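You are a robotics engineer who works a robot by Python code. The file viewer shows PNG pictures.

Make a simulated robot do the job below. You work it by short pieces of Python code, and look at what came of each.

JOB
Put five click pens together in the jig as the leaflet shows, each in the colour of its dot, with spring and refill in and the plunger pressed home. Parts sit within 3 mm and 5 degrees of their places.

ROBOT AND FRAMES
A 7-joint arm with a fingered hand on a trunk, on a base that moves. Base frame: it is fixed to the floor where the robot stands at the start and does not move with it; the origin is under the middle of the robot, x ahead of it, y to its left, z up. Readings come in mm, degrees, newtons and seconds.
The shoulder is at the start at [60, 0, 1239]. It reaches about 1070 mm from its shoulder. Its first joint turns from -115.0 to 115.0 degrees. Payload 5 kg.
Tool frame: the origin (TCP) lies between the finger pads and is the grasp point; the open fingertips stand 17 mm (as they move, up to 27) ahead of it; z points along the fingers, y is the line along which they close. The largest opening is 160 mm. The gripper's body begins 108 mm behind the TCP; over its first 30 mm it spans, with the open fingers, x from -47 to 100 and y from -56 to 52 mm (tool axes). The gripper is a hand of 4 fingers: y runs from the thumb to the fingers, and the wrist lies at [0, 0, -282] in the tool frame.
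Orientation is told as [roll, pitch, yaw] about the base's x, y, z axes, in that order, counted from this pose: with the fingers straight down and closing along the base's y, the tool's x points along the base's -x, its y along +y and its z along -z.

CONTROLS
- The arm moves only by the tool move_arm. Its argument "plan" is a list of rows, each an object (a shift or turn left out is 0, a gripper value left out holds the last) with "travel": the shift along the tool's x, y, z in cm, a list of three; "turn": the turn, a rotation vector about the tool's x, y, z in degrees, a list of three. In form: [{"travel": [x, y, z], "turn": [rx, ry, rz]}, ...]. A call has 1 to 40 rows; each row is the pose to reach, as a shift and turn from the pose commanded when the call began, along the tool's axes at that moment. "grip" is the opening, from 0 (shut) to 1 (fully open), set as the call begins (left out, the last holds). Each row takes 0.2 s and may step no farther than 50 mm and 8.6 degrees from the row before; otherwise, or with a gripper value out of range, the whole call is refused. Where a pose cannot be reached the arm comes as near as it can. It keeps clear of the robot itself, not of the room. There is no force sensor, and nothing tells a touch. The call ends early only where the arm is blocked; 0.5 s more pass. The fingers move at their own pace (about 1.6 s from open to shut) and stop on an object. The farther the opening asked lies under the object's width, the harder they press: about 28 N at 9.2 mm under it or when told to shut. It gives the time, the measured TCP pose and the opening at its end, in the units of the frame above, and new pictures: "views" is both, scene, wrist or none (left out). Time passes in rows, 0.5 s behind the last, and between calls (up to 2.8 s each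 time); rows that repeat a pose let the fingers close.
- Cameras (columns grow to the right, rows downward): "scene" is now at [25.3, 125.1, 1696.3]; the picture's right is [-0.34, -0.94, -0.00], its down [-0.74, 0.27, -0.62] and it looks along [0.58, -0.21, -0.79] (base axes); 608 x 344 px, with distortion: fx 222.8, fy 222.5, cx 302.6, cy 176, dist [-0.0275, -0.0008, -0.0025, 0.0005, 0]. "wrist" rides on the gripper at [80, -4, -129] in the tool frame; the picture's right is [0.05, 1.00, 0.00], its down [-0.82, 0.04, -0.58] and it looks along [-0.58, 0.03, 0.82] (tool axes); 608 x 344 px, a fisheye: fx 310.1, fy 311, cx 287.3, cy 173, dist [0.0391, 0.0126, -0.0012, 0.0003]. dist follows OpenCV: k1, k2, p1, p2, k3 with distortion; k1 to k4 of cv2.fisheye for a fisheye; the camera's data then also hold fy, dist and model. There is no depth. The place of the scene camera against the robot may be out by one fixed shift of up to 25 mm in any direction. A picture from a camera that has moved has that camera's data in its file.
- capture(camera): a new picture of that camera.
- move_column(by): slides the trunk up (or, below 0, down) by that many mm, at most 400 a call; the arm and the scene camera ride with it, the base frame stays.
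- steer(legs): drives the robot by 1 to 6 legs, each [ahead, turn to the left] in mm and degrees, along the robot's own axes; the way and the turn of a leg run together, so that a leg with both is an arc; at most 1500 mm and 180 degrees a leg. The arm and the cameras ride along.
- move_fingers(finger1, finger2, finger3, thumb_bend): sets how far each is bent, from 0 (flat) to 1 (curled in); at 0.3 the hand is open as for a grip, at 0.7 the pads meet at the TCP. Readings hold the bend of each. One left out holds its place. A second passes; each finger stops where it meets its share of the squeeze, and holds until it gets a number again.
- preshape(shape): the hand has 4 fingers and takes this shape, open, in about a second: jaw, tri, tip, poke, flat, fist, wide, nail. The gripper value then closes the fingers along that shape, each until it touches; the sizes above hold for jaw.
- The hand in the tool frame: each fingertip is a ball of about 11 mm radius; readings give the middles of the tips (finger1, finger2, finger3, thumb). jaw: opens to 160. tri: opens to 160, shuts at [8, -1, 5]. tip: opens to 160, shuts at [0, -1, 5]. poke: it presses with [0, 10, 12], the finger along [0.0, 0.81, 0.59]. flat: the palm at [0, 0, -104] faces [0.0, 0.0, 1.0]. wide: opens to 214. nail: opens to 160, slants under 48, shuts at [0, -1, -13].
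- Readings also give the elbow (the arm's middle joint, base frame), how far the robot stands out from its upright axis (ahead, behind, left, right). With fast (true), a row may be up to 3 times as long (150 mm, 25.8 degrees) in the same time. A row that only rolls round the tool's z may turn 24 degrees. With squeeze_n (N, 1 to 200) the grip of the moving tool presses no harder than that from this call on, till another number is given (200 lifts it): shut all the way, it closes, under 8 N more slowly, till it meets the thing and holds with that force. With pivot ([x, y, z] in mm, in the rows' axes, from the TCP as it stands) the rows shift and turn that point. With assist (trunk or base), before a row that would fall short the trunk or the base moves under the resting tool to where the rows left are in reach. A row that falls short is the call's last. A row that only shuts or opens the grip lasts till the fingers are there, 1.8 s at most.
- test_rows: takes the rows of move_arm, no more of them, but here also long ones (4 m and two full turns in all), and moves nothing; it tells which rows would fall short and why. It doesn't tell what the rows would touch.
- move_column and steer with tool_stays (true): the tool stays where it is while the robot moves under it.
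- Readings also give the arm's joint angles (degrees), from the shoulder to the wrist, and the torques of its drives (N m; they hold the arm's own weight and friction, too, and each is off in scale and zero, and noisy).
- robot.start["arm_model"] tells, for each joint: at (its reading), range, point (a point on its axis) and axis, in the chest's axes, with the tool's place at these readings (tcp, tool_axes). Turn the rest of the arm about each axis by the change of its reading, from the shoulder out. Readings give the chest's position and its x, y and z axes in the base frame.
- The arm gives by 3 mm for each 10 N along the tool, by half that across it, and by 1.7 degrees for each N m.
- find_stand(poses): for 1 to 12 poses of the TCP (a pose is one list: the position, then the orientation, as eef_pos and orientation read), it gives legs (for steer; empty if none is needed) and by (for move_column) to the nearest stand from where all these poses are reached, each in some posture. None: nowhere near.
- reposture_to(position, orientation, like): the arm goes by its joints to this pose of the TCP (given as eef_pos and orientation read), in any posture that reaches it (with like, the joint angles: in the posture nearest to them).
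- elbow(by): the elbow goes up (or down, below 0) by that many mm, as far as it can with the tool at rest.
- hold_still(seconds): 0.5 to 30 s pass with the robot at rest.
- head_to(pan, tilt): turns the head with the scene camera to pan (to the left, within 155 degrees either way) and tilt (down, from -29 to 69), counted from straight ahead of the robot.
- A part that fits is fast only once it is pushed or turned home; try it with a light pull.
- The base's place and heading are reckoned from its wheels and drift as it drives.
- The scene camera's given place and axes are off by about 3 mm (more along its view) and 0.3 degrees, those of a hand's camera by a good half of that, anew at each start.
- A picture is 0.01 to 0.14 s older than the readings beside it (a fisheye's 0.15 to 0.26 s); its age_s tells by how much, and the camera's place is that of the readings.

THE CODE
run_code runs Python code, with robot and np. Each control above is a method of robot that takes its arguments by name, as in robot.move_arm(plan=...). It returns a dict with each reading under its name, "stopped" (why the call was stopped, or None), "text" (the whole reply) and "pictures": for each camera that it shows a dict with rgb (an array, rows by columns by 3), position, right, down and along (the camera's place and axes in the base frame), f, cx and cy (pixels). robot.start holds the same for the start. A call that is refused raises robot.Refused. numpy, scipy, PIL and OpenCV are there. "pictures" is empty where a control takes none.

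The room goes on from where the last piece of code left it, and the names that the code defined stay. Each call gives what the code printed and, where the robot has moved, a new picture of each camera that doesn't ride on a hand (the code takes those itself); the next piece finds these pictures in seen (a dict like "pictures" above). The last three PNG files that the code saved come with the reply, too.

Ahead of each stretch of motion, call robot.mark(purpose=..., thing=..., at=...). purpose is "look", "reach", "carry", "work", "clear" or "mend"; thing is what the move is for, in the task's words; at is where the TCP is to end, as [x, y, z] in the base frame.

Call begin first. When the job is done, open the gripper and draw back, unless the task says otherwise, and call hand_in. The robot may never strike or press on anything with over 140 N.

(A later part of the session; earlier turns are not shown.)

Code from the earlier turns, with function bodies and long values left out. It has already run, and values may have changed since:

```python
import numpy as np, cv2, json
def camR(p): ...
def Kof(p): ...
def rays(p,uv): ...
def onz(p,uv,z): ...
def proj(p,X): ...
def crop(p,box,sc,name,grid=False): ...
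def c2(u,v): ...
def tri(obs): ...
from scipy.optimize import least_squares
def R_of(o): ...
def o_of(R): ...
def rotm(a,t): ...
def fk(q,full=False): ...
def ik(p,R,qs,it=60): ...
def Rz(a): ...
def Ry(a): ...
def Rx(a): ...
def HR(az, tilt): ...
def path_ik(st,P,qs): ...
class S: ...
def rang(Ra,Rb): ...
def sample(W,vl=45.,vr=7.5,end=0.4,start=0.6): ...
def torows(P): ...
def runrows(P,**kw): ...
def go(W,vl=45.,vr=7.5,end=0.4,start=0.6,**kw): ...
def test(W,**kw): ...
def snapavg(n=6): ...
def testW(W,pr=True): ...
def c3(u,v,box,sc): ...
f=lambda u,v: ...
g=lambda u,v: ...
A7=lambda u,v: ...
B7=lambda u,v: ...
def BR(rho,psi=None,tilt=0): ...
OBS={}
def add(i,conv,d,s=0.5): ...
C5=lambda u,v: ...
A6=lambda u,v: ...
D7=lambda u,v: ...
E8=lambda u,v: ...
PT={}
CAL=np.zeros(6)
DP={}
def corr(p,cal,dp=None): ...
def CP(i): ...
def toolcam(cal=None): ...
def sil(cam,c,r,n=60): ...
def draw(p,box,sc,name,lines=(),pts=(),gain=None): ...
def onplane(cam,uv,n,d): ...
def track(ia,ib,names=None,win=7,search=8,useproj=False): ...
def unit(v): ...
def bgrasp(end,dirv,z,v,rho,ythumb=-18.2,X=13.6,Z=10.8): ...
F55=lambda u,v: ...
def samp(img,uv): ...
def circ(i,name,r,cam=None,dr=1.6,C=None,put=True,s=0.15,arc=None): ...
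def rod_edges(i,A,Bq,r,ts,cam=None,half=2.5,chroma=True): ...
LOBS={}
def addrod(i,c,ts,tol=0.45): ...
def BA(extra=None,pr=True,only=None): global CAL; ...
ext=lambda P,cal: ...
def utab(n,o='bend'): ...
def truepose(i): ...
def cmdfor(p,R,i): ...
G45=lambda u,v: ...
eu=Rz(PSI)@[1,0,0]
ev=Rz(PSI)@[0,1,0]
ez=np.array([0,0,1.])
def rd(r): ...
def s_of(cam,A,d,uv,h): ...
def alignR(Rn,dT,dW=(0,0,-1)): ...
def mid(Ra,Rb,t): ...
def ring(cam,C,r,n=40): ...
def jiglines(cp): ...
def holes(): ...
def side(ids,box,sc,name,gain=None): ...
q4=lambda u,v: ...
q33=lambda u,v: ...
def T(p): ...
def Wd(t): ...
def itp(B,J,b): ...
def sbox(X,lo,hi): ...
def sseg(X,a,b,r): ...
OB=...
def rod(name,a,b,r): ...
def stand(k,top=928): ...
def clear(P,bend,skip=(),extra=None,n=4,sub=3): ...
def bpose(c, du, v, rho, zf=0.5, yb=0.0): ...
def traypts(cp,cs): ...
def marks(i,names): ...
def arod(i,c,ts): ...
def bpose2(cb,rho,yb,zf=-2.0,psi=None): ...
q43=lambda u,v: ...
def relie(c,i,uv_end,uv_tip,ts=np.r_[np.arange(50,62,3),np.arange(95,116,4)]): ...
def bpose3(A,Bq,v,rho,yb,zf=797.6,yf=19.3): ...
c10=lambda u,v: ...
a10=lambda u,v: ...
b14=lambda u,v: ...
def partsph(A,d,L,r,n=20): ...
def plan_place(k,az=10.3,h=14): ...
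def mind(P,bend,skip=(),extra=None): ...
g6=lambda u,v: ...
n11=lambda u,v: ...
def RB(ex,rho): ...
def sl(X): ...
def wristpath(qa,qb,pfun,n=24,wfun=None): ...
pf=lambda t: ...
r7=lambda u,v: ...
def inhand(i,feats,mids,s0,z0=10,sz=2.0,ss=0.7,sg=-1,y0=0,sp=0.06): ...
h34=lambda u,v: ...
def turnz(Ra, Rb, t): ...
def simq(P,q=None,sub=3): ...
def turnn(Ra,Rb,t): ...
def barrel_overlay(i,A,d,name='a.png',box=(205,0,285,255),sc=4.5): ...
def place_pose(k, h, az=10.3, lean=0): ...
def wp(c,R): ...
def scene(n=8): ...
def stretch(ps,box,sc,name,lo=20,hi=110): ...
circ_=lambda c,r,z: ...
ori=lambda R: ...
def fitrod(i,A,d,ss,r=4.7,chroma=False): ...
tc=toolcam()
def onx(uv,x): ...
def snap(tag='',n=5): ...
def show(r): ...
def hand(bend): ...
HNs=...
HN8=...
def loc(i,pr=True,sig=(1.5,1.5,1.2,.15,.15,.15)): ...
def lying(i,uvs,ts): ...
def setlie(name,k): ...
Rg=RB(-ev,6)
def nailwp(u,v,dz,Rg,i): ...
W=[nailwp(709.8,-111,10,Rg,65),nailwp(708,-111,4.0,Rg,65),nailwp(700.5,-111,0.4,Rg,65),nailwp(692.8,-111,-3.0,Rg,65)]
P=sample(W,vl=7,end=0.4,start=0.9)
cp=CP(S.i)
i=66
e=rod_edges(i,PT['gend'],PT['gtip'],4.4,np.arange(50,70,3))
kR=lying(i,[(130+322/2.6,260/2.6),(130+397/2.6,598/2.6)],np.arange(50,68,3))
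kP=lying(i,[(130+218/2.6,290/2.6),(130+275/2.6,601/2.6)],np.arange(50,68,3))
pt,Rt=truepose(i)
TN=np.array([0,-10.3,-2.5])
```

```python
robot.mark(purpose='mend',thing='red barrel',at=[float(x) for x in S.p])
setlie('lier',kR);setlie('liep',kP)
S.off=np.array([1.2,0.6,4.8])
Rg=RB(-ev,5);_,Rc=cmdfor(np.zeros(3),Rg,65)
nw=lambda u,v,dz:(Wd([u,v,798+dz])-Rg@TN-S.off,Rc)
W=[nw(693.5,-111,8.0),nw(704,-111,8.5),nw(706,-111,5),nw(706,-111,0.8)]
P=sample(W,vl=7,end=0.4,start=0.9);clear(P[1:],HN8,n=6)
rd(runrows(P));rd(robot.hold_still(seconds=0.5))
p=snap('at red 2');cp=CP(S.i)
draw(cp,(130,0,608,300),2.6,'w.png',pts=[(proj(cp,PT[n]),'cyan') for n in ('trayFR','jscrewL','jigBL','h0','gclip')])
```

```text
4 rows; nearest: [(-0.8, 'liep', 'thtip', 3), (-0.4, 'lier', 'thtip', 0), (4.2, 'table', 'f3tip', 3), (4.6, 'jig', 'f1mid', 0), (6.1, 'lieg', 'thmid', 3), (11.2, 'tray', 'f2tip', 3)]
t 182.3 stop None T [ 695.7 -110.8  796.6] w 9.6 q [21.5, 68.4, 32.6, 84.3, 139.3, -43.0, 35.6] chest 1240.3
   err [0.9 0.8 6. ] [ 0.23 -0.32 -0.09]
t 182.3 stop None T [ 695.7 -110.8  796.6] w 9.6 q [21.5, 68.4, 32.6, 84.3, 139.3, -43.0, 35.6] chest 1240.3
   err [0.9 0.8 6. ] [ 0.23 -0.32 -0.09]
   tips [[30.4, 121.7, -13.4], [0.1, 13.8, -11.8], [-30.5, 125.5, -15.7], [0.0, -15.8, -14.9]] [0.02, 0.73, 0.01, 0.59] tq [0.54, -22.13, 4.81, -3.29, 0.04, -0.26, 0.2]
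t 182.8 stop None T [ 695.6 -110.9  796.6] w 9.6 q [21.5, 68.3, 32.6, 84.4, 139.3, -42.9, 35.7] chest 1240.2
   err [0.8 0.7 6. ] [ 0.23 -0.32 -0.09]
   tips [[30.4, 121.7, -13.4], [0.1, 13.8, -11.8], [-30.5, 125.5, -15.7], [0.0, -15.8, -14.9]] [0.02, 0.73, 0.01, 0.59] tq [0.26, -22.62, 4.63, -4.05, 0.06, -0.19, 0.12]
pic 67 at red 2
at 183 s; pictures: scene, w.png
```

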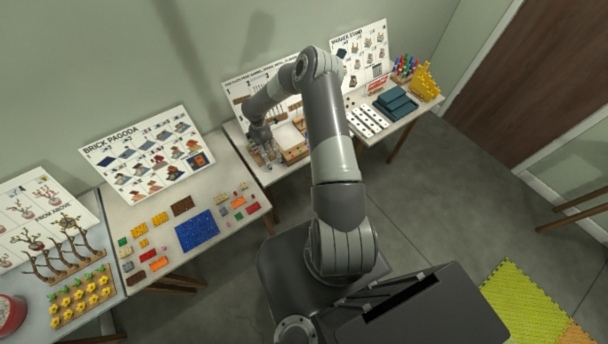

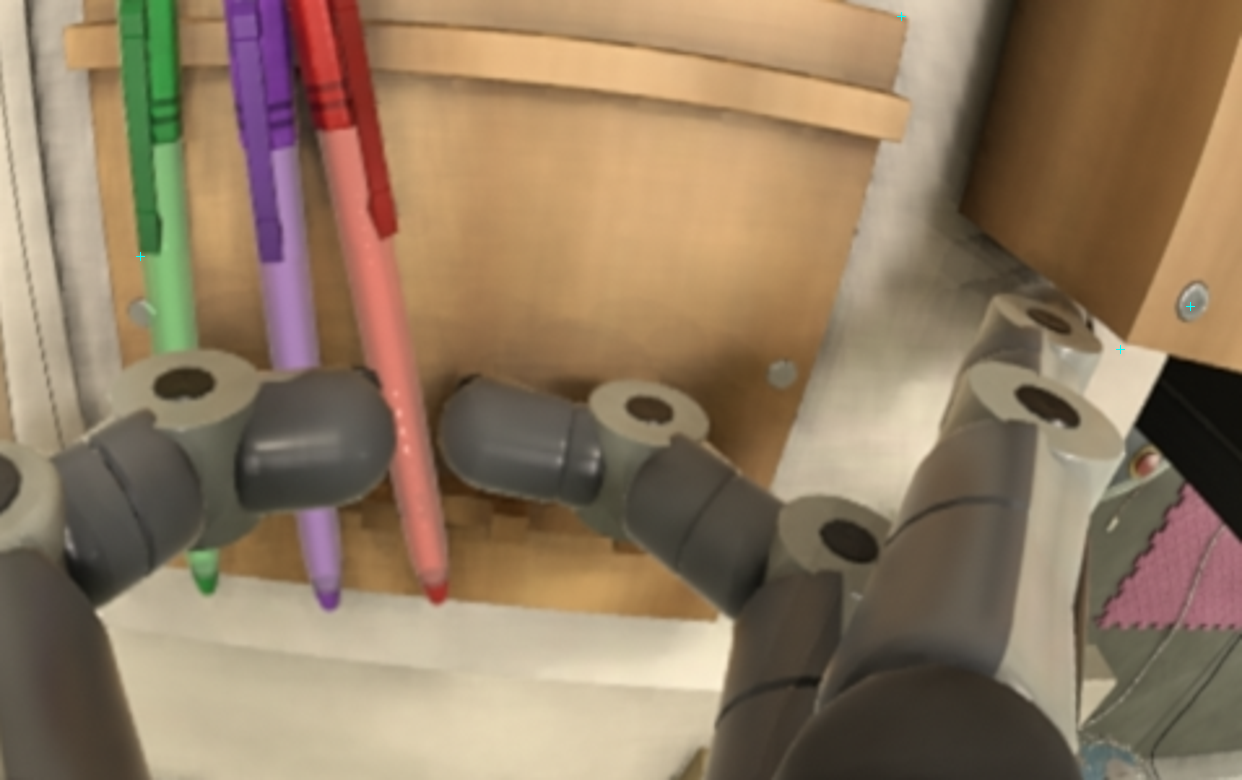

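```python
i=67
OBS[(i,'jscrewL')]=(130+1192.5/2.6,301/2.6,0.5);OBS[(i,'jigBL')]=(130+1127/2.6,344/2.6,0.9);OBS[(i,'trayFR')]=(130+906/2.6,17/2.6,1.0)
loc(i)
e=rod_edges(i,PT['gend'],PT['gtip'],4.4,np.arange(50,68,3));LOBS[(i,'gend','gtip')]=e[np.abs(e[:,2]-4.4)<0.6][:,3:5];loc(i)
kR=lying(i,[(130+380/2.6,270/2.6),(130+437/2.6,600/2.6)],np.arange(52,72,3));kP=lying(i,[(130+287/2.6,290/2.6),(130+330/2.6,606/2.6)],np.arange(50,68,3))
pt,Rt=truepose(i);print('true',T(pt),'off',pt-S.p)
for n,x in (('thumb',[0,-16.2,-15.0]),('nail',TN+[0,0.7,-0.3]),('f2',[0,13.8,-11.8]),('f1',[30.4,121.7,-13.4]),('f3',[-30.5,125.5,-15.7])): print(n,T(pt+Rt@x))
draw(CP(i),(200,110,340,240),8,'w.png',gain=0.7)
```

```text
loc 67 [ 1.32  0.64  0.78 -0.06  0.02 -0.02] sd [0.73 0.31 0.68] res {'jscrewL': [0.2, 0.1], 'jigBL': [-1.0, 0.2], 'trayFR': [0.0, -1.0]}
loc 67 [ 1.25  0.64  0.71 -0.06  0.02 -0.02] sd [0.22 0.31 0.27] res {'jscrewL': [0.2, 0.1], 'jigBL': [-1.0, 0.2], 'trayFR': [-0.0, -1.1]}
tip [689.12 -56.67 798.  ] n 7 res [-0.   0.  -0.  -0.  -0.1 -0.   0.2 -0. ] yaw 12.398257686308288 u at -186,-126,-112,-77 [717.12 704.13 701.1  693.53]
tip [714.43 -50.69 798.  ] n 6 res [-0.  -0.  -0.1 -0.   0.1  0.1 -0. ] yaw 5.322716902128909 u at -186,-126,-112,-77 [727.01 721.44 720.14 716.89]
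true [ 696.72 -111.55  798.51] off [2.05 0.19 7.9 ]
thumb [ 711.39 -111.61  815.01]
nail [ 706.01 -111.59  802.23]
f2 [ 681.85 -111.49  808.92]
f1 [ 574.18 -141.45  800.05]
f3 [570.42 -80.54 801.97]
at 183 s; pictures: w.png
```

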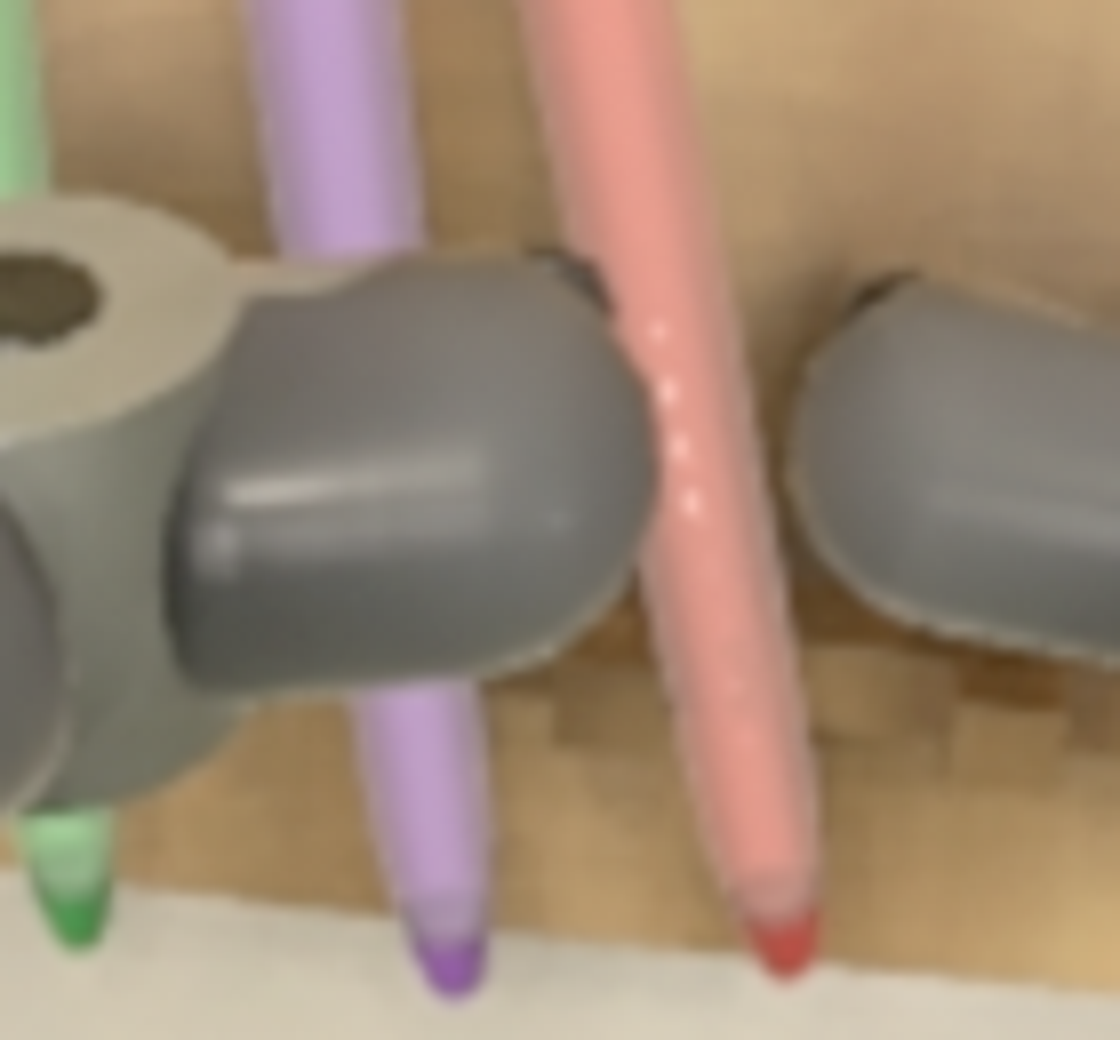

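```python
p0_=S.p.copy()
P=[(p0_-eu*5+ez*1.0,S.R),(p0_-eu*11+ez*1.5,S.R),(p0_-eu*16+ez*1.5,S.R),(p0_-eu*18+ez*6,S.R),(p0_-eu*18+ez*12,S.R)]
rd(runrows(P));rd(robot.hold_still(seconds=0.5))
p=snap('red rolled');cp=CP(S.i)
draw(cp,(130,0,608,300),2.6,'w.png',pts=[(proj(cp,PT[n]),'cyan') for n in ('trayFR','jscrewL','jigBL','h0','gclip')])
```

```text
t 184.3 stop None T [ 676.2 -111.   805.1] w 8.0 q [22.5, 65.5, 32.2, 89.3, 138.3, -40.9, 36.8] chest 1240.1
   err [-0.6  0.3  2.5] [ 0.22 -0.22  0.01]
t 184.3 stop None T [ 676.2 -111.   805.1] w 8.0 q [22.5, 65.5, 32.2, 89.3, 138.3, -40.9, 36.8] chest 1240.1
   err [-0.6  0.3  2.5] [ 0.22 -0.22  0.01]
   tips [[30.4, 121.7, -13.4], [0.1, 13.8, -11.8], [-30.5, 125.5, -15.7], [-0.5, -17.5, -12.5]] [0.02, 0.73, 0.01, 0.59] tq [0.24, -27.08, 7.99, -6.74, 0.05, -0.15, 0.11]
t 184.8 stop None T [ 676.1 -111.1  805. ] w 8.4 q [22.5, 65.5, 32.2, 89.3, 138.3, -41.0, 36.7] chest 1240.2
   err [-0.6  0.2  2.4] [ 0.2  -0.12 -0.09]
   tips [[30.4, 121.7, -13.4], [0.1, 13.8, -11.8], [-30.5, 125.5, -15.7], [0.2, -17.4, -13.9]] [0.02, 0.73, 0.01, 0.59] tq [1.38, -27.49, 6.22, -6.91, -0.05, -0.06, 0.17]
pic 68 red rolled
at 185 s; pictures: scene, w.png
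```

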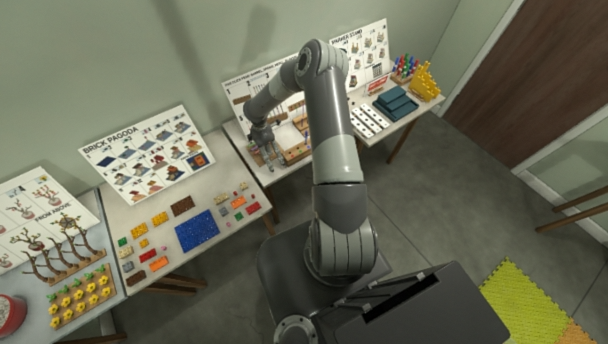

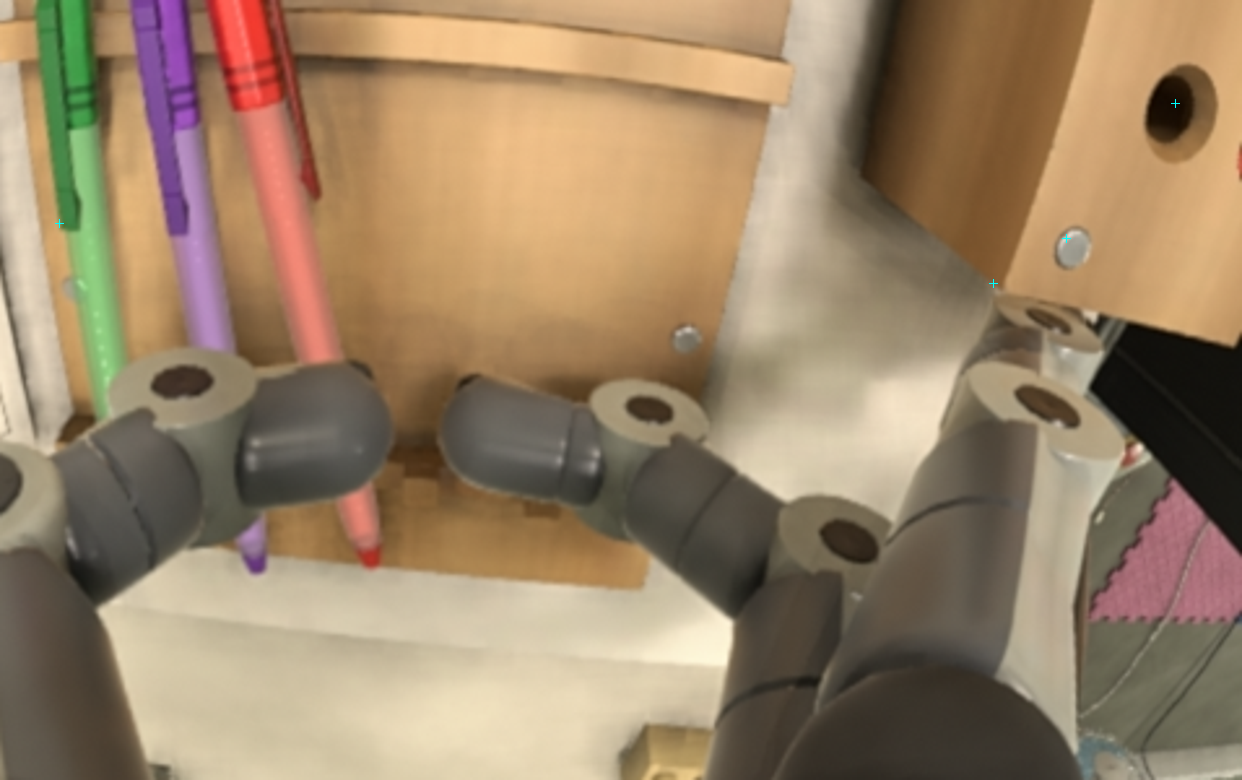

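```python
i=68
OBS[(i,'jscrewL')]=(130+1073/2.6,247.5/2.6,0.5);OBS[(i,'jigBL')]=(130+1003/2.6,288/2.6,0.9)
loc(i);marks(i,['h0']);loc(i)
e=rod_edges(i,PT['gend'],PT['gtip'],4.4,np.arange(50,76,3));LOBS[(i,'gend','gtip')]=e[np.abs(e[:,2]-4.4)<0.6][:,3:5];loc(i)
kR=lying(i,[(130+290/2.6,240/2.6),(130+371/2.6,565/2.6)],np.arange(52,76,3));kP=lying(i,[(130+200/2.6,270/2.6),(130+256/2.6,571/2.6)],np.arange(50,70,3))
pt,Rt=truepose(i);print('true',T(pt),'off',pt-S.p)
TN=np.array([0,-9.7,-2.0])
for n,x in (('thumb',[0,-17.2,-14.0]),('nail',TN),('f2',[0,13.8,-11.8]),('f1',[30.4,121.7,-13.4]),('f3',[-30.5,125.5,-15.7])): print(n,T(pt+Rt@x))
```

```text
loc 68 [ 1.85 -0.48 -0.3   0.01  0.    0.04] sd [0.94 0.31 1.02] res {'jscrewL': [0.2, -0.4], 'jigBL': [-0.8, 1.1]}
loc 68 [ 2.25 -0.57  0.13  0.    0.01  0.05] sd [0.62 0.26 0.65] res {'jscrewL': [0.1, -0.2], 'jigBL': [-0.7, 1.2], 'h0': [0.0, -0.0]}
loc 68 [ 2.01 -0.58 -0.12 -0.    0.03  0.06] sd [0.23 0.26 0.22] res {'jscrewL': [0.0, -0.1], 'jigBL': [-0.9, 1.3], 'h0': [0.0, -0.1]}
tip [685.8  -56.44 798.  ] n 8 res [-0.1  0.1  0.1  0.1 -0.   0.2 -0.4  0.   0. ] yaw 12.191681444881443 u at -186,-126,-112,-77 [713.34 700.57 697.59 690.15]
tip [714.72 -50.02 798.  ] n 7 res [ 0.1  0.1 -0.1  0.   0.  -0.  -0.   0. ] yaw 4.958342355251915 u at -186,-126,-112,-77 [726.48 721.29 720.07 717.04]
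true [ 676.85 -110.36  806.84] off [-0.    1.03  4.23]
thumb [ 692.71 -110.45  822.35]
nail [ 686.33 -110.4   809.72]
f2 [ 662.04 -110.33  817.34]
f1 [ 554.34 -140.36  809.02]
f3 [550.55 -79.45 811.11]
at 185 s; pictures: none, as the robot has not moved
```

```python
setlie('lier',kR);setlie('liep',kP)
S.off=np.array([1.0,0.6,4.6]);TN13=np.array([0,-12.2,-2.0])
nw=lambda u,v,dz:(Wd([u,v,798+dz])-Rg@TN13-S.off,Rc)
P=[nw(692,-111,12.5),nw(699,-111,12.5),nw(704,-111,11),nw(705,-111,7),nw(705,-111,3.5),nw(705,-111,1.0)]
robot.mark(purpose='reach',thing='red barrel',at=[float(x) for x in P[-1][0]])
rd(runrows(P,grip=13/160));rd(robot.hold_still(seconds=0.5))
p=snap('at red 3');cp=CP(S.i)
draw(cp,(130,0,608,300),2.6,'w.png',pts=[(proj(cp,PT[n]),'cyan') for n in ('trayFR','jscrewL','jigBL','h0','gclip')])
draw(cp,(200,110,340,240),8,'a.png',gain=0.7)
```

```text
t 186.3 stop None T [ 691.6 -112.3  795.6] w 12.7 q [21.7, 68.2, 32.5, 85.1, 138.9, -42.4, 35.8] chest 1240.3
   err [-0.2 -0.9  4.3] [ 0.43 -0.28 -0.09]
t 186.3 stop None T [ 691.6 -112.3  795.6] w 12.7 q [21.7, 68.2, 32.5, 85.1, 138.9, -42.4, 35.8] chest 1240.3
   err [-0.2 -0.9  4.3] [ 0.43 -0.28 -0.09]
   tips [[30.4, 121.7, -13.4], [0.4, 17.0, -11.8], [-30.5, 125.5, -15.7], [-0.1, -17.7, -14.1]] [0.02, 0.72, 0.01, 0.58] tq [0.58, -26.84, 5.85, -6.36, -0.12, 0.02, 0.19]
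t 186.8 stop None T [ 691.2 -112.2  795.3] w 13.6 q [21.7, 68.2, 32.5, 85.1, 138.9, -42.4, 35.8] chest 1240.2
   err [-0.6 -0.9  4. ] [ 0.43 -0.28 -0.09]
   tips [[30.4, 121.7, -13.4], [0.4, 17.0, -11.8], [-30.5, 125.5, -15.7], [-0.3, -19.3, -15.7]] [0.02, 0.72, 0.01, 0.57] tq [0.3, -27.75, 7.05, -5.92, -0.22, 0.16, 0.15]
pic 69 at red 3
at 187 s; pictures: scene, w.png, a.png
```

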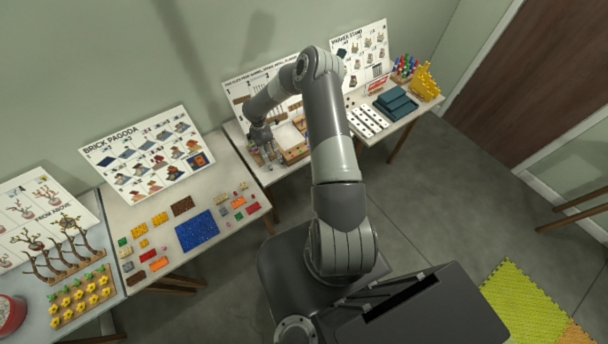

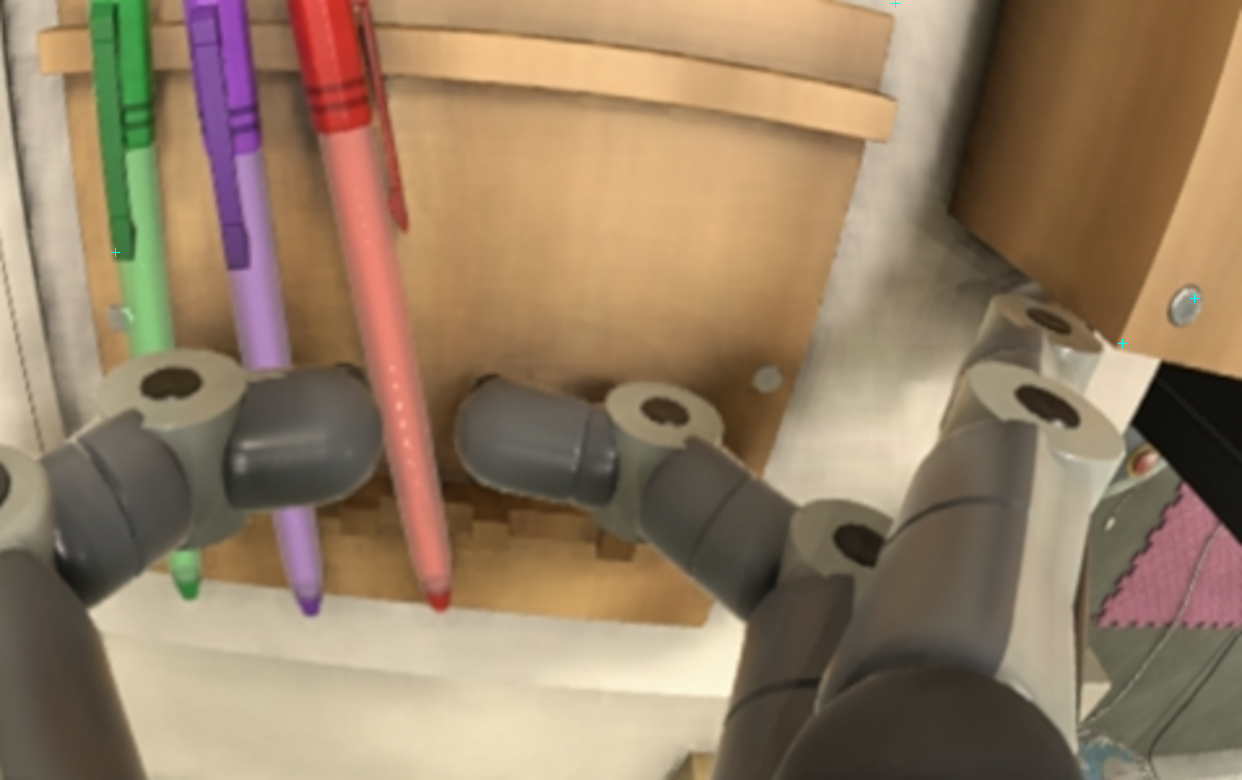

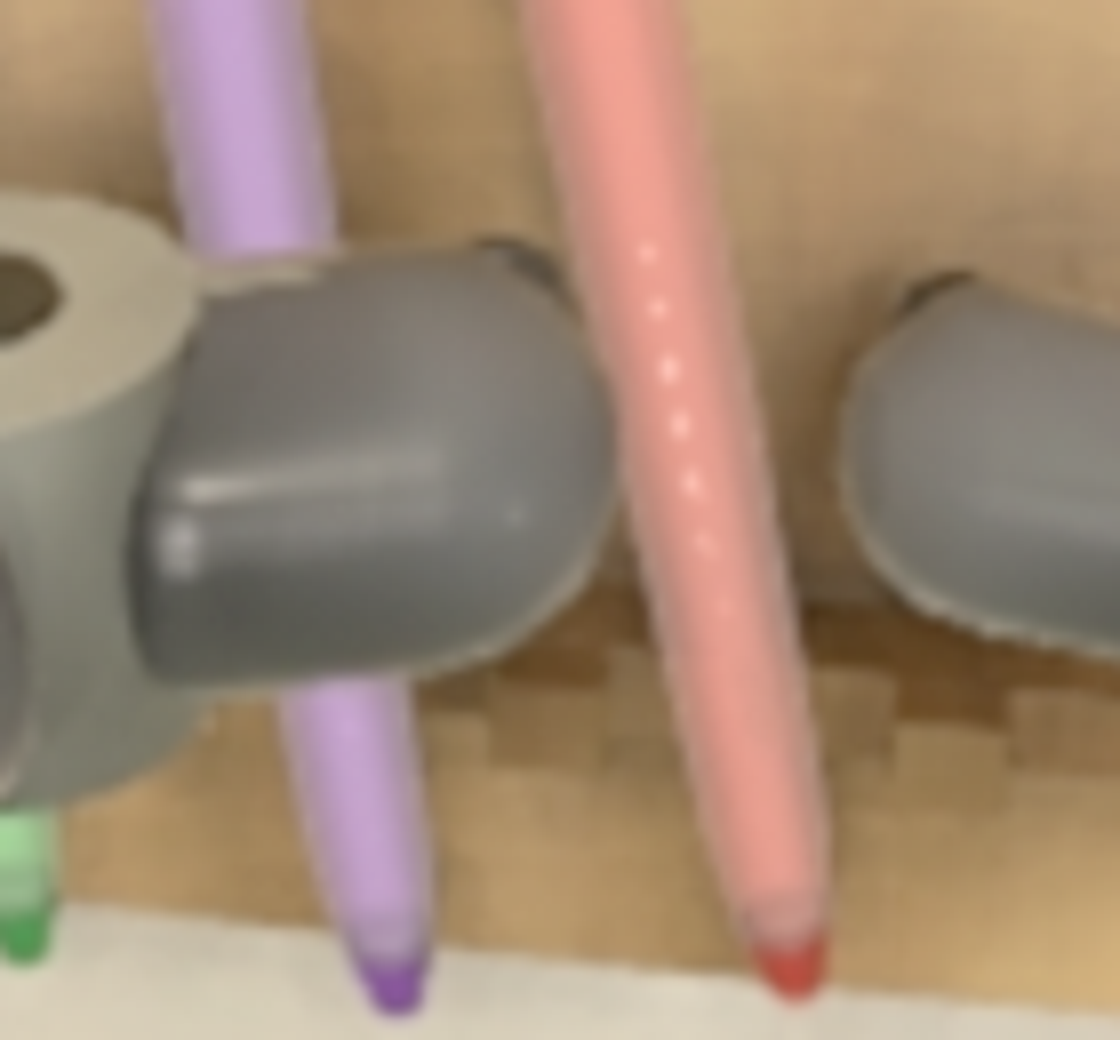

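```python
i=69
OBS[(i,'jscrewL')]=(130+1185.5/2.6,305.5/2.6,0.5);OBS[(i,'jigBL')]=(130+1120/2.6,347/2.6,0.9);OBS[(i,'trayFR')]=(130+892/2.6,15/2.6,1.2)
loc(i)
e=rod_edges(i,PT['gend'],PT['gtip'],4.4,np.arange(50,68,3));LOBS[(i,'gend','gtip')]=e[np.abs(e[:,2]-4.4)<0.6][:,3:5];loc(i)
kR=lying(i,[(130+372/2.6,270/2.6),(130+441/2.6,607/2.6)],np.arange(52,76,3))
pt,Rt=truepose(i);print('true',T(pt),'off',pt-S.p)
for n,x in (('thumb',[0,-19.5,-14.3]),('nail',TN13),('f2',[0,16.7,-11.8]),('f1',[30.4,121.7,-13.4]),('f3',[-30.5,125.5,-15.7]),('held',[0,-2.3,-3.2])): print(n,T(pt+Rt@x))
```

```text
loc 69 [ 0.86 -1.5   1.11 -0.05  0.03  0.02] sd [0.79 0.32 0.72] res {'jscrewL': [0.4, -0.2], 'jigBL': [-1.6, 1.0], 'trayFR': [0.3, -1.3]}
loc 69 [ 0.81 -1.5   1.07 -0.05  0.03  0.02] sd [0.22 0.31 0.26] res {'jscrewL': [0.4, -0.2], 'jigBL': [-1.6, 1.0], 'trayFR': [0.3, -1.4]}
tip [684.18 -57.32 798.  ] n 8 res [ 0.1 -0.2  0.1  0.1  0.   0.2  0.1 -0.5  0.1] yaw 12.672401724449346 u at -186,-126,-112,-77 [712.58 699.31 696.21 688.47]
true [ 692.86 -111.69  795.8 ] off [ 0.97 -0.11  4.46]
thumb [ 710.96 -111.78  811.84]
nail [ 704.83 -111.74  798.92]
f2 [ 675.14 -111.63  806.01]
f1 [ 570.32 -141.6   797.86]
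f3 [566.57 -80.69 799.87]
held [ 694.86 -111.7   799.2 ]
at 187 s; pictures: none, as the robot has not moved
```

```python
p0_=S.p.copy()
P=[(p0_-eu*1.5-ez*1.0,S.R),(p0_-eu*3.2-ez*2.2,S.R),(p0_-eu*4.5-ez*3.2,S.R)]+[(p0_-eu*4.5-ez*3.2,S.R)]*3
rd(runrows(P,grip=0.0,squeeze_n=5))
p=snap('red shut');cp=CP(S.i)
draw(cp,(130,0,608,300),2.6,'w.png',pts=[(proj(cp,PT[n]),'cyan') for n in ('trayFR','jscrewL','jigBL','h0','gclip')])
```

```text
t 188.5 stop None T [ 687.3 -110.3  792.6] w 1.8 q [21.5, 68.5, 32.5, 84.9, 139.6, -43.6, 35.9] chest 1240.2
   err [-0.4  1.1  4.5] [0.06 0.67 0.01]
t 188.5 stop None T [ 687.3 -110.3  792.6] w 1.8 q [21.5, 68.5, 32.5, 84.9, 139.6, -43.6, 35.9] chest 1240.2
   err [-0.4  1.1  4.5] [0.06 0.67 0.01]
   tips [[29.8, 113.0, -5.0], [0.1, 10.4, -12.3], [-30.5, 111.2, -4.6], [0.6, -14.5, -14.8]] [0.11, 0.74, 0.13, 0.87] tq [0.71, -25.77, 6.45, -6.87, -0.17, 0.36, 0.12]
pic 70 red shut
at 188 s; pictures: scene, w.png
```

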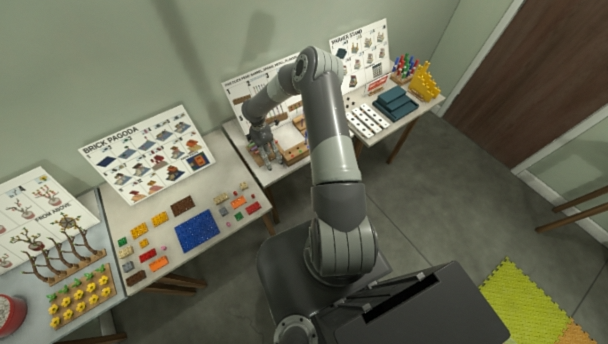

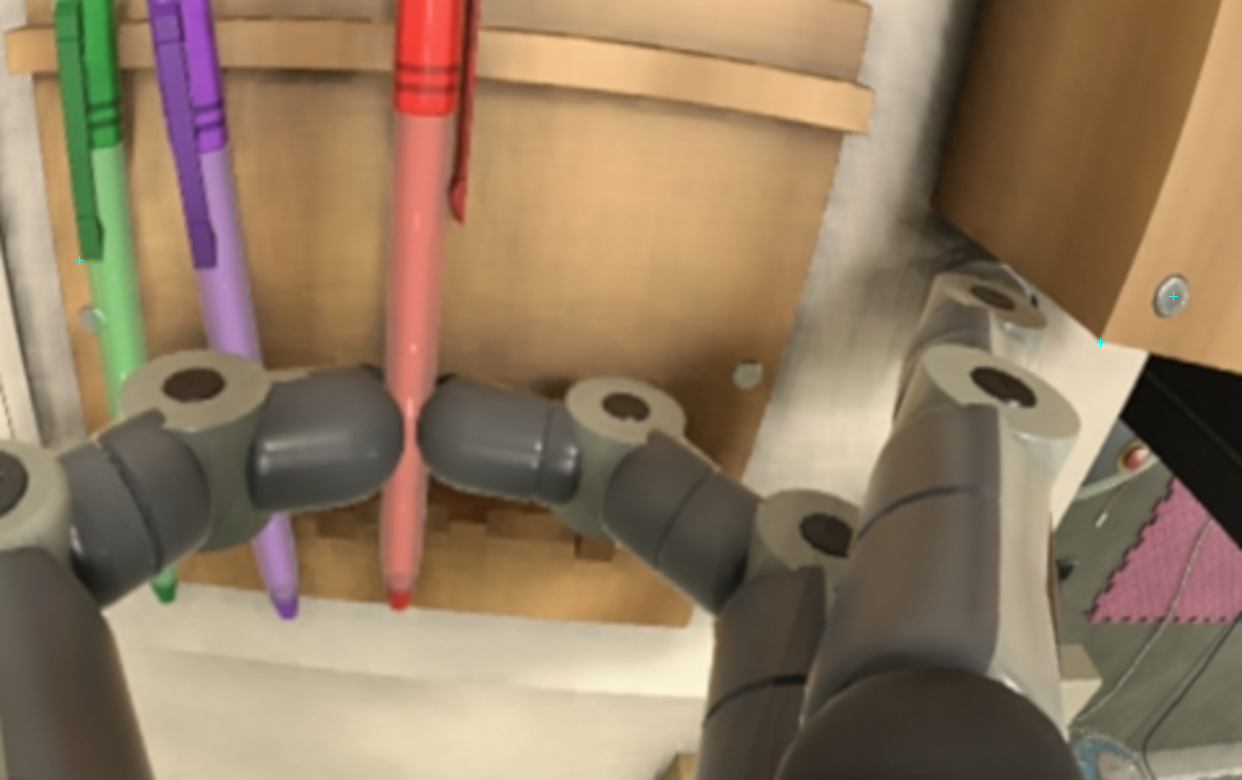

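```python
robot.mark(purpose='carry',thing='red barrel',at=[float(x) for x in PT['H0']+ez*20])
rd(runrows([(S.p+ez*h,S.R) for h in (8,16,24)]))
p=snap('red lifted');side([70,S.i,60],(235,0,335,270),4,'w.png')
```

```text
t 189.6 stop None T [ 685.9 -112.3  816. ] w 1.7 q [22.4, 65.9, 33.3, 87.0, 140.1, -43.8, 36.0] chest 1240.2
   err [-1.4 -1.2  3.9] [ 0.26  0.09 -0.09]
t 189.6 stop None T [ 685.9 -112.3  816. ] w 1.7 q [22.4, 65.9, 33.3, 87.0, 140.1, -43.8, 36.0] chest 1240.2
   err [-1.4 -1.2  3.9] [ 0.26  0.09 -0.09]
   tips [[29.9, 101.9, 0.6], [0.1, 10.4, -12.3], [-30.0, 101.2, 1.8], [-0.3, -15.1, -13.9]] [0.21, 0.74, 0.22, 0.86] tq [0.8, -27.66, 7.51, -6.5, -0.03, -0.1, 0.11]
pic 71 red lifted
at 190 s; pictures: scene, w.png
```

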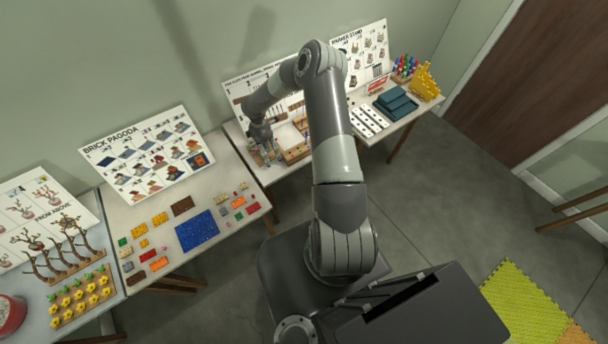

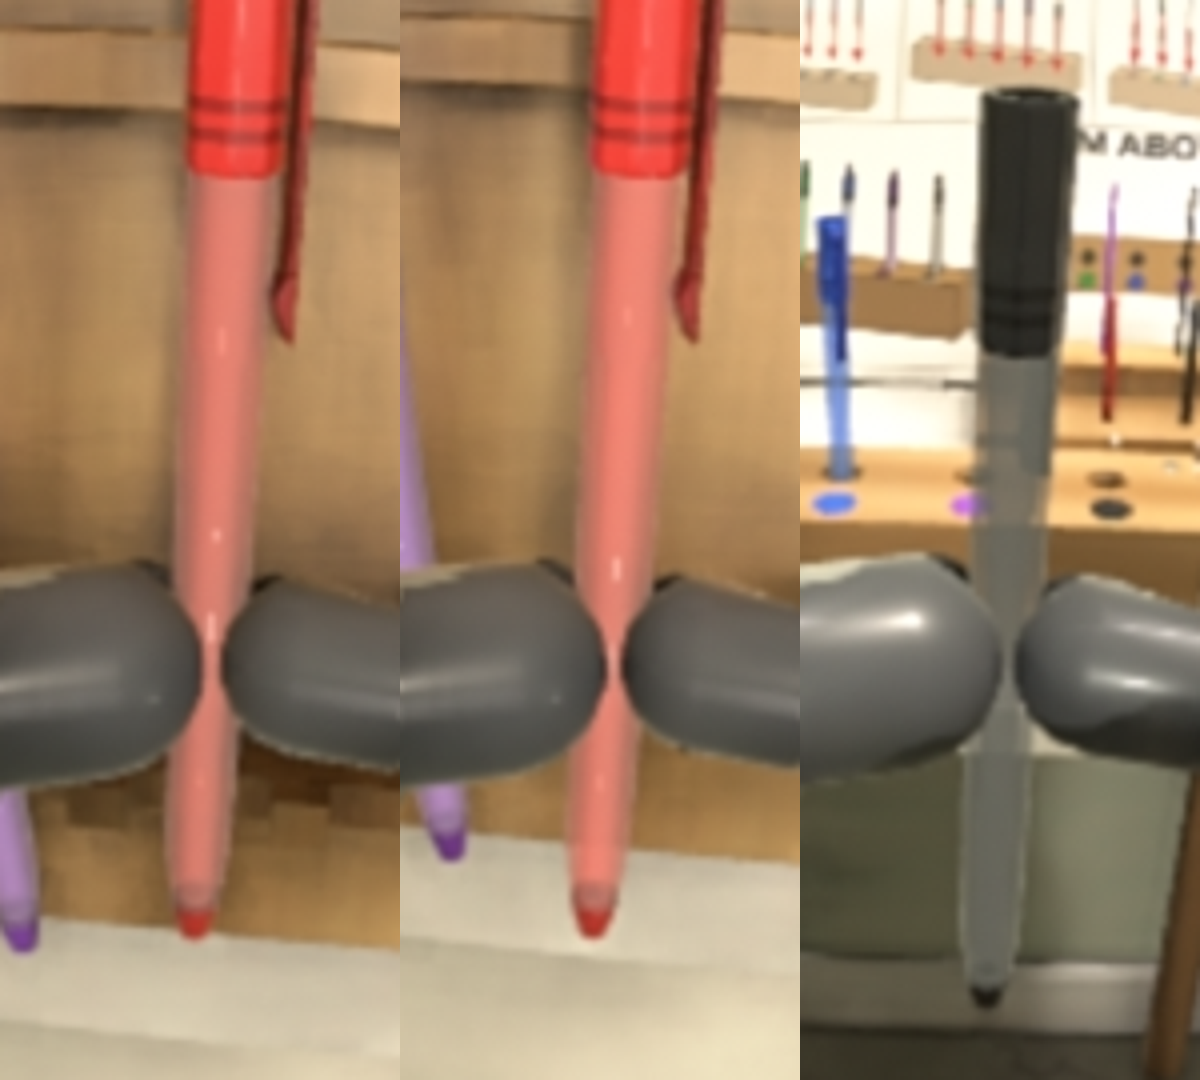

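```python
i=71
e=fitrod(i,np.array([79,-2.0,-2.8]),np.array([-1.,0,0]),np.r_[np.arange(50,68,3),np.arange(96,114,3)],r=4.4,chroma=True);print(e[:,:3].T)
e=e[np.abs(e[:,2]-4.4)<0.6]
A,d=inhand(i,{'colb':(0,44.2),'ring2':(0,34.2),'clip0':(0,85.5),'tip0':(0,233.2)},e[:,3:5],79,z0=-2.8,sz=1.0,ss=2.0,y0=-2.3,sp=0.015)
print(A,d*100)
barrel_overlay(i,A,d,box=(250,0,325,255),sc=4.5)
tipT=A+d*136.4;pin=A+d*A[0];exs=partsph(A,d,136.4,4.8)
SP2=[(74,-57),(92,-21),(101.5,1.2)]
HN2=dict(HNs);HN2['f1']=HN2['f3']=SP2
for az in (10.3,-10,-18,-22,-26):
    ph,Rp=place_pose(0,-38,az)
    for H in (HN2,HN8):
        C,N=hand(H);X=T(ph+C[:,:3]@Rp.T);print(az,{k:(round(float((OB[k](X)-C[:,3]).min()),1),N[(OB[k](X)-C[:,3]).argmin()]) for k in ('jig','table','bar2','tray')})
```

```text
[[ 50.    53.    56.    59.    62.    65.    96.    99.   102.   105.   108.   111.  ]
 [  0.37   0.37   0.48   0.32   0.43   0.75   1.44   0.59   0.64   0.53   0.64   0.32]
 [  4.32   4.43   4.21   4.37   4.27   4.59   3.89   4.75   4.48   4.8    4.59   4.8 ]]
y0,z0,s0 [-1.44 -2.97 81.58] yaw,pitch [ 0.25 -0.55] sd [0.06 0.71 0.29] [0.14 0.51] res [-0.2  1.3 -0.6  1.2 -0.8 -0.2 -0.1  0.3  0.4 -0.1  0.8  0.3 -1.3 -3.8  0.4  0.2  0.7  0.3  1.8]
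[81.58 -1.79 -2.19] [-99.99   0.44  -0.96]
10.3 {'jig': (-24.4, 'f3mid'), 'table': (28.2, 'f3prox'), 'bar2': (-9.7, 'f1tip'), 'tray': (78.7, 'thtip')}
10.3 {'jig': (-24.2, 'f3tip'), 'table': (28.3, 'f3prox'), 'bar2': (11.4, 'f1tip'), 'tray': (78.9, 'f2tip')}
-10 {'jig': (-13.1, 'f3tip'), 'table': (29.3, 'f3prox'), 'bar2': (14.5, 'f1tip'), 'tray': (72.3, 'thmid')}
-10 {'jig': (4.8, 'thtip'), 'table': (30.4, 'f3mid'), 'bar2': (36.4, 'f1tip'), 'tray': (72.0, 'thmid')}
-18 {'jig': (0.2, 'f3tip'), 'table': (27.4, 'palm'), 'bar2': (27.4, 'f1tip'), 'tray': (69.2, 'thmid')}
-18 {'jig': (4.9, 'thtip'), 'table': (27.4, 'palm'), 'bar2': (48.8, 'f1tip'), 'tray': (68.7, 'thmid')}
-22 {'jig': (4.8, 'thtip'), 'table': (24.7, 'palm'), 'bar2': (33.8, 'f1tip'), 'tray': (67.7, 'thmid')}
-22 {'jig': (4.8, 'thtip'), 'table': (24.7, 'palm'), 'bar2': (55.2, 'f1tip'), 'tray': (67.2, 'thmid')}
-26 {'jig': (4.8, 'thtip'), 'table': (22.6, 'palm'), 'bar2': (40.3, 'f1tip'), 'tray': (66.3, 'thmid')}
-26 {'jig': (4.8, 'thtip'), 'table': (22.6, 'palm'), 'bar2': (60.2, 'f2mid'), 'tray': (65.8, 'thmid')}
at 190 s; pictures: a.png
```

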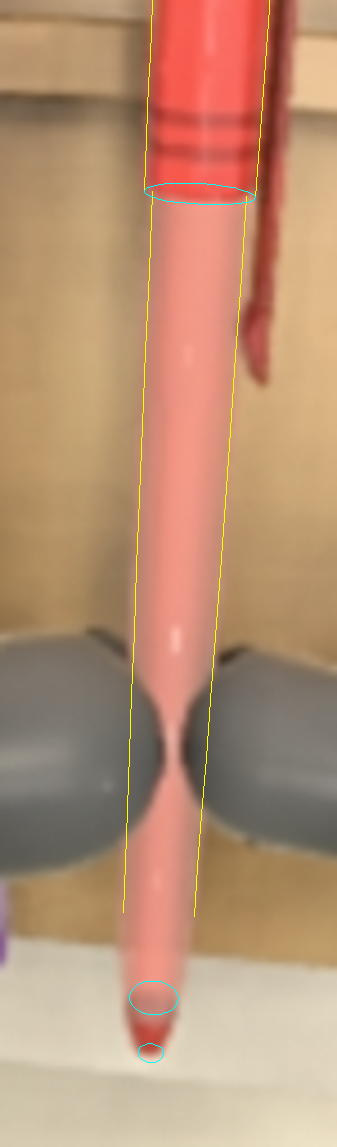

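```python
ph,Rp=place_pose(0,6,-27);S.off=np.array([0,0,3.0]);pc=ph-S.off
Ra=S.R.copy();c0=S.p+Ra@pin;cE=pc+Rp@pin
W=[wp(c0+ez*45,Ra),wp(Wd([665,-120,915]),mid(Ra,Rp,0.2)),wp(Wd([615,-155,945]),mid(Ra,Rp,0.6)),wp(cE+ez*25+eu*3,mid(Ra,Rp,0.95)),(pc,Rp)]
P=sample(W,vl=32,vr=6.5,end=0.3);clear(P,HN2,extra=exs,n=6);testW(W+[(pc-ez*44,Rp)]);print(simq(P+[(pc-ez*44,Rp)])[::2].round(0))
```

```text
19 rows; nearest: [(5.2, 'jig', 'f1tip', 0), (18.7, 'lier', 'part', 0), (20.8, 'table', 'f3tip', 0), (27.8, 'liep', 'thtip', 0), (29.4, 'tray', 'f3tip', 0), (35.1, 'lieg', 'thmid', 0)]
every row is in reach
[[  23.   64.   35.   88.  142.  -46.   36.]
 [  21.   54.   33.   96.  138.  -44.   40.]
 [  12.   46.   24.  105.  122.  -38.   53.]
 [   2.   42.   14.  113.  102.  -37.   73.]
 [  -4.   42.   10.  121.   84.  -46.   94.]
 [  -8.   44.    7.  127.   75.  -61.  110.]
 [ -12.   51.    2.  130.   72.  -79.  124.]
 [ -17.   60.   -4.  131.   75.  -98.  138.]
 [ -22.   72.  -10.  128.   84. -114.  151.]
 [ -25.   81.  -12.  123.   90. -120.  156.]]
at 190 s; pictures: scene
```

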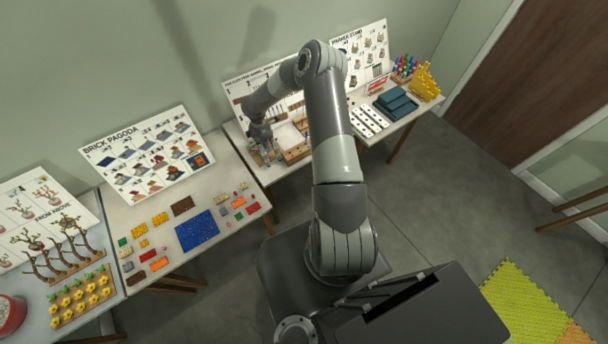

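```python
rd(runrows(P));rd(robot.hold_still(seconds=0.5))
p=snap('red at hole');cp=CP(S.i)
draw(cp,(0,0,608,344),2,'w.png',pts=[(proj(cp,PT[n]),'cyan') for n in ('h0','d0','h1','d1','d2','h3','d3','d4','jscrewL','rscrewL','rf0t','rf4t')]+[(proj(tc,tipT),'red')])
```

```text
t 193.8 stop None T [ 570.  -193.4  897.1] w 1.2 q [-24.8, 81.2, -12.1, 122.4, 89.5, -119.0, 156.0] chest 1242.2
   err [ 0.1 -0.2  2.2] [0.09 0.21 0.  ]
t 193.8 stop None T [ 570.  -193.4  897.1] w 1.2 q [-24.8, 81.2, -12.1, 122.4, 89.5, -119.0, 156.0] chest 1242.2
   err [ 0.1 -0.2  2.2] [0.09 0.21 0.  ]
   tips [[29.9, 101.2, 2.0], [0.0, 9.4, -11.8], [-30.0, 101.2, 1.8], [-0.3, -15.1, -13.9]] [0.22, 0.75, 0.22, 0.86] tq [1.02, -21.83, -3.71, 1.48, 0.69, -0.76, 0.01]
t 194.3 stop None T [ 569.8 -193.7  897.1] w 1.2 q [-24.8, 81.0, -12.0, 122.5, 89.4, -118.9, 155.9] chest 1242.2
   err [-0.  -0.5  2.2] [0.2  0.24 0.1 ]
   tips [[29.9, 101.2, 2.0], [0.0, 9.4, -11.8], [-30.0, 101.2, 1.8], [-0.3, -15.1, -13.9]] [0.22, 0.75, 0.22, 0.86] tq [0.72, -21.47, -3.77, 1.61, 0.79, -0.72, 0.1]
pic 72 red at hole
at 194 s; pictures: scene, w.png
```

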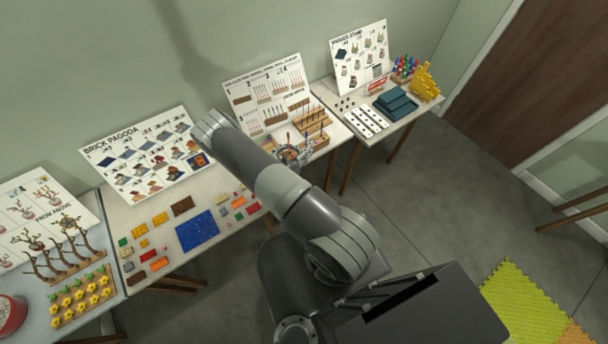

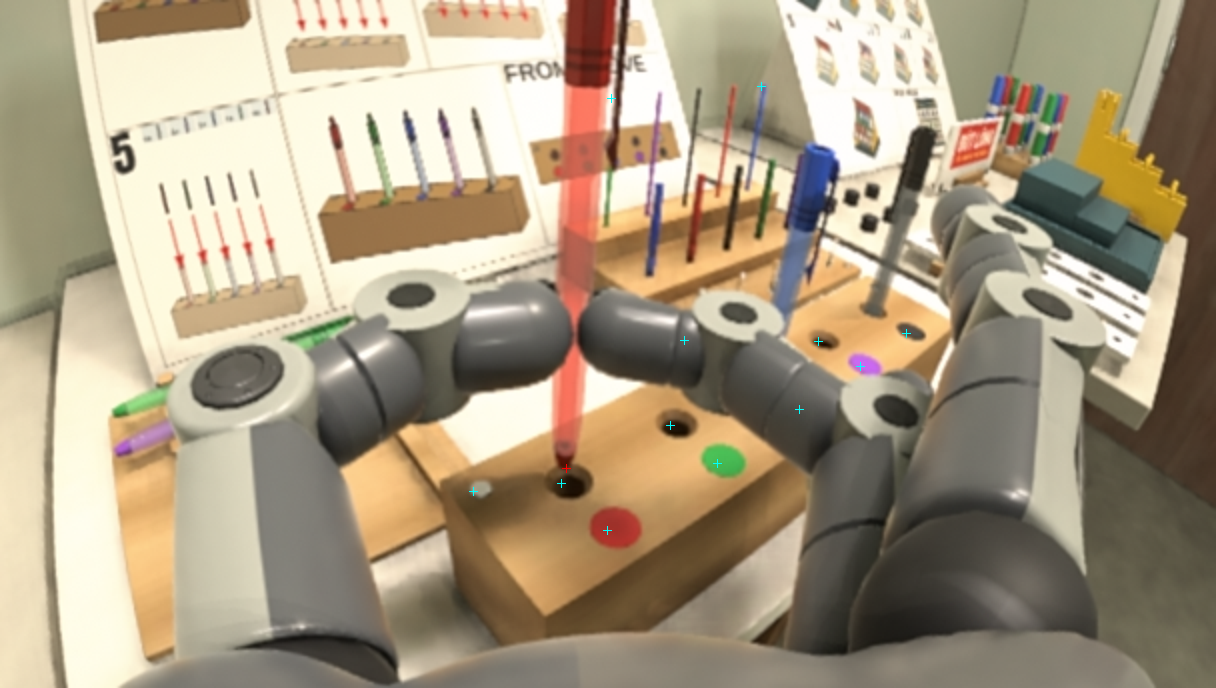

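```python
i=72;DP[i]=np.array([1.2,2.2,0,0,0,0.])
for it in range(2): marks(i,['d0','d1','h1','d3']);loc(i,sig=(2,2,1.5,.2,.2,.2))
cp=CP(i);pt,Rt=truepose(i)
e=fitrod(i,A,d,np.r_[np.arange(50,68,3),np.arange(96,114,3)],r=4.4,chroma=True);print(e[:,:3].T)
print('tip',T(pt+Rt@tipT)-T(PT['H0']),'dir',T(Rt@d*100),'off',pt-S.p)
draw(cp,(220,170,380,290),7,'w.png',pts=[(proj(cp,PT[n]),'cyan') for n in ('h0','d0','h1','d1','jscrewL')]+[(proj(tc,tipT),'yellow')])
```

```text
loc 72 [ 0.11  2.27 -0.53  0.03  0.03 -0.09] sd [0.44 0.3  0.6 ] res {'d0': [-0.1, -0.0], 'd1': [-0.0, -0.1], 'h1': [0.0, 0.1], 'd3': [0.0, 0.0]}
loc 72 [ 0.12  2.26 -0.55  0.03  0.03 -0.09] sd [0.44 0.3  0.6 ] res {'d0': [-0.1, -0.0], 'd1': [-0.0, -0.1], 'h1': [0.0, 0.1], 'd3': [0.0, 0.0]}
[[ 50.    53.    56.    59.    62.    65.    96.    99.   102.   105.   108.   111.  ]
 [ -0.59  -0.75   0.05  -0.75  -0.69  -0.53   0.64   0.21   0.16  -0.8   -0.91  -0.85]
 [  4.32   4.37   5.17   4.37   4.21   4.37   3.41   3.41   3.25   4.32   4.21   4.16]]
tip [0.4  0.74 5.11] dir [  -0.56    0.49 -100.  ] off [0.61 0.58 2.09]
at 194 s; pictures: w.png
```

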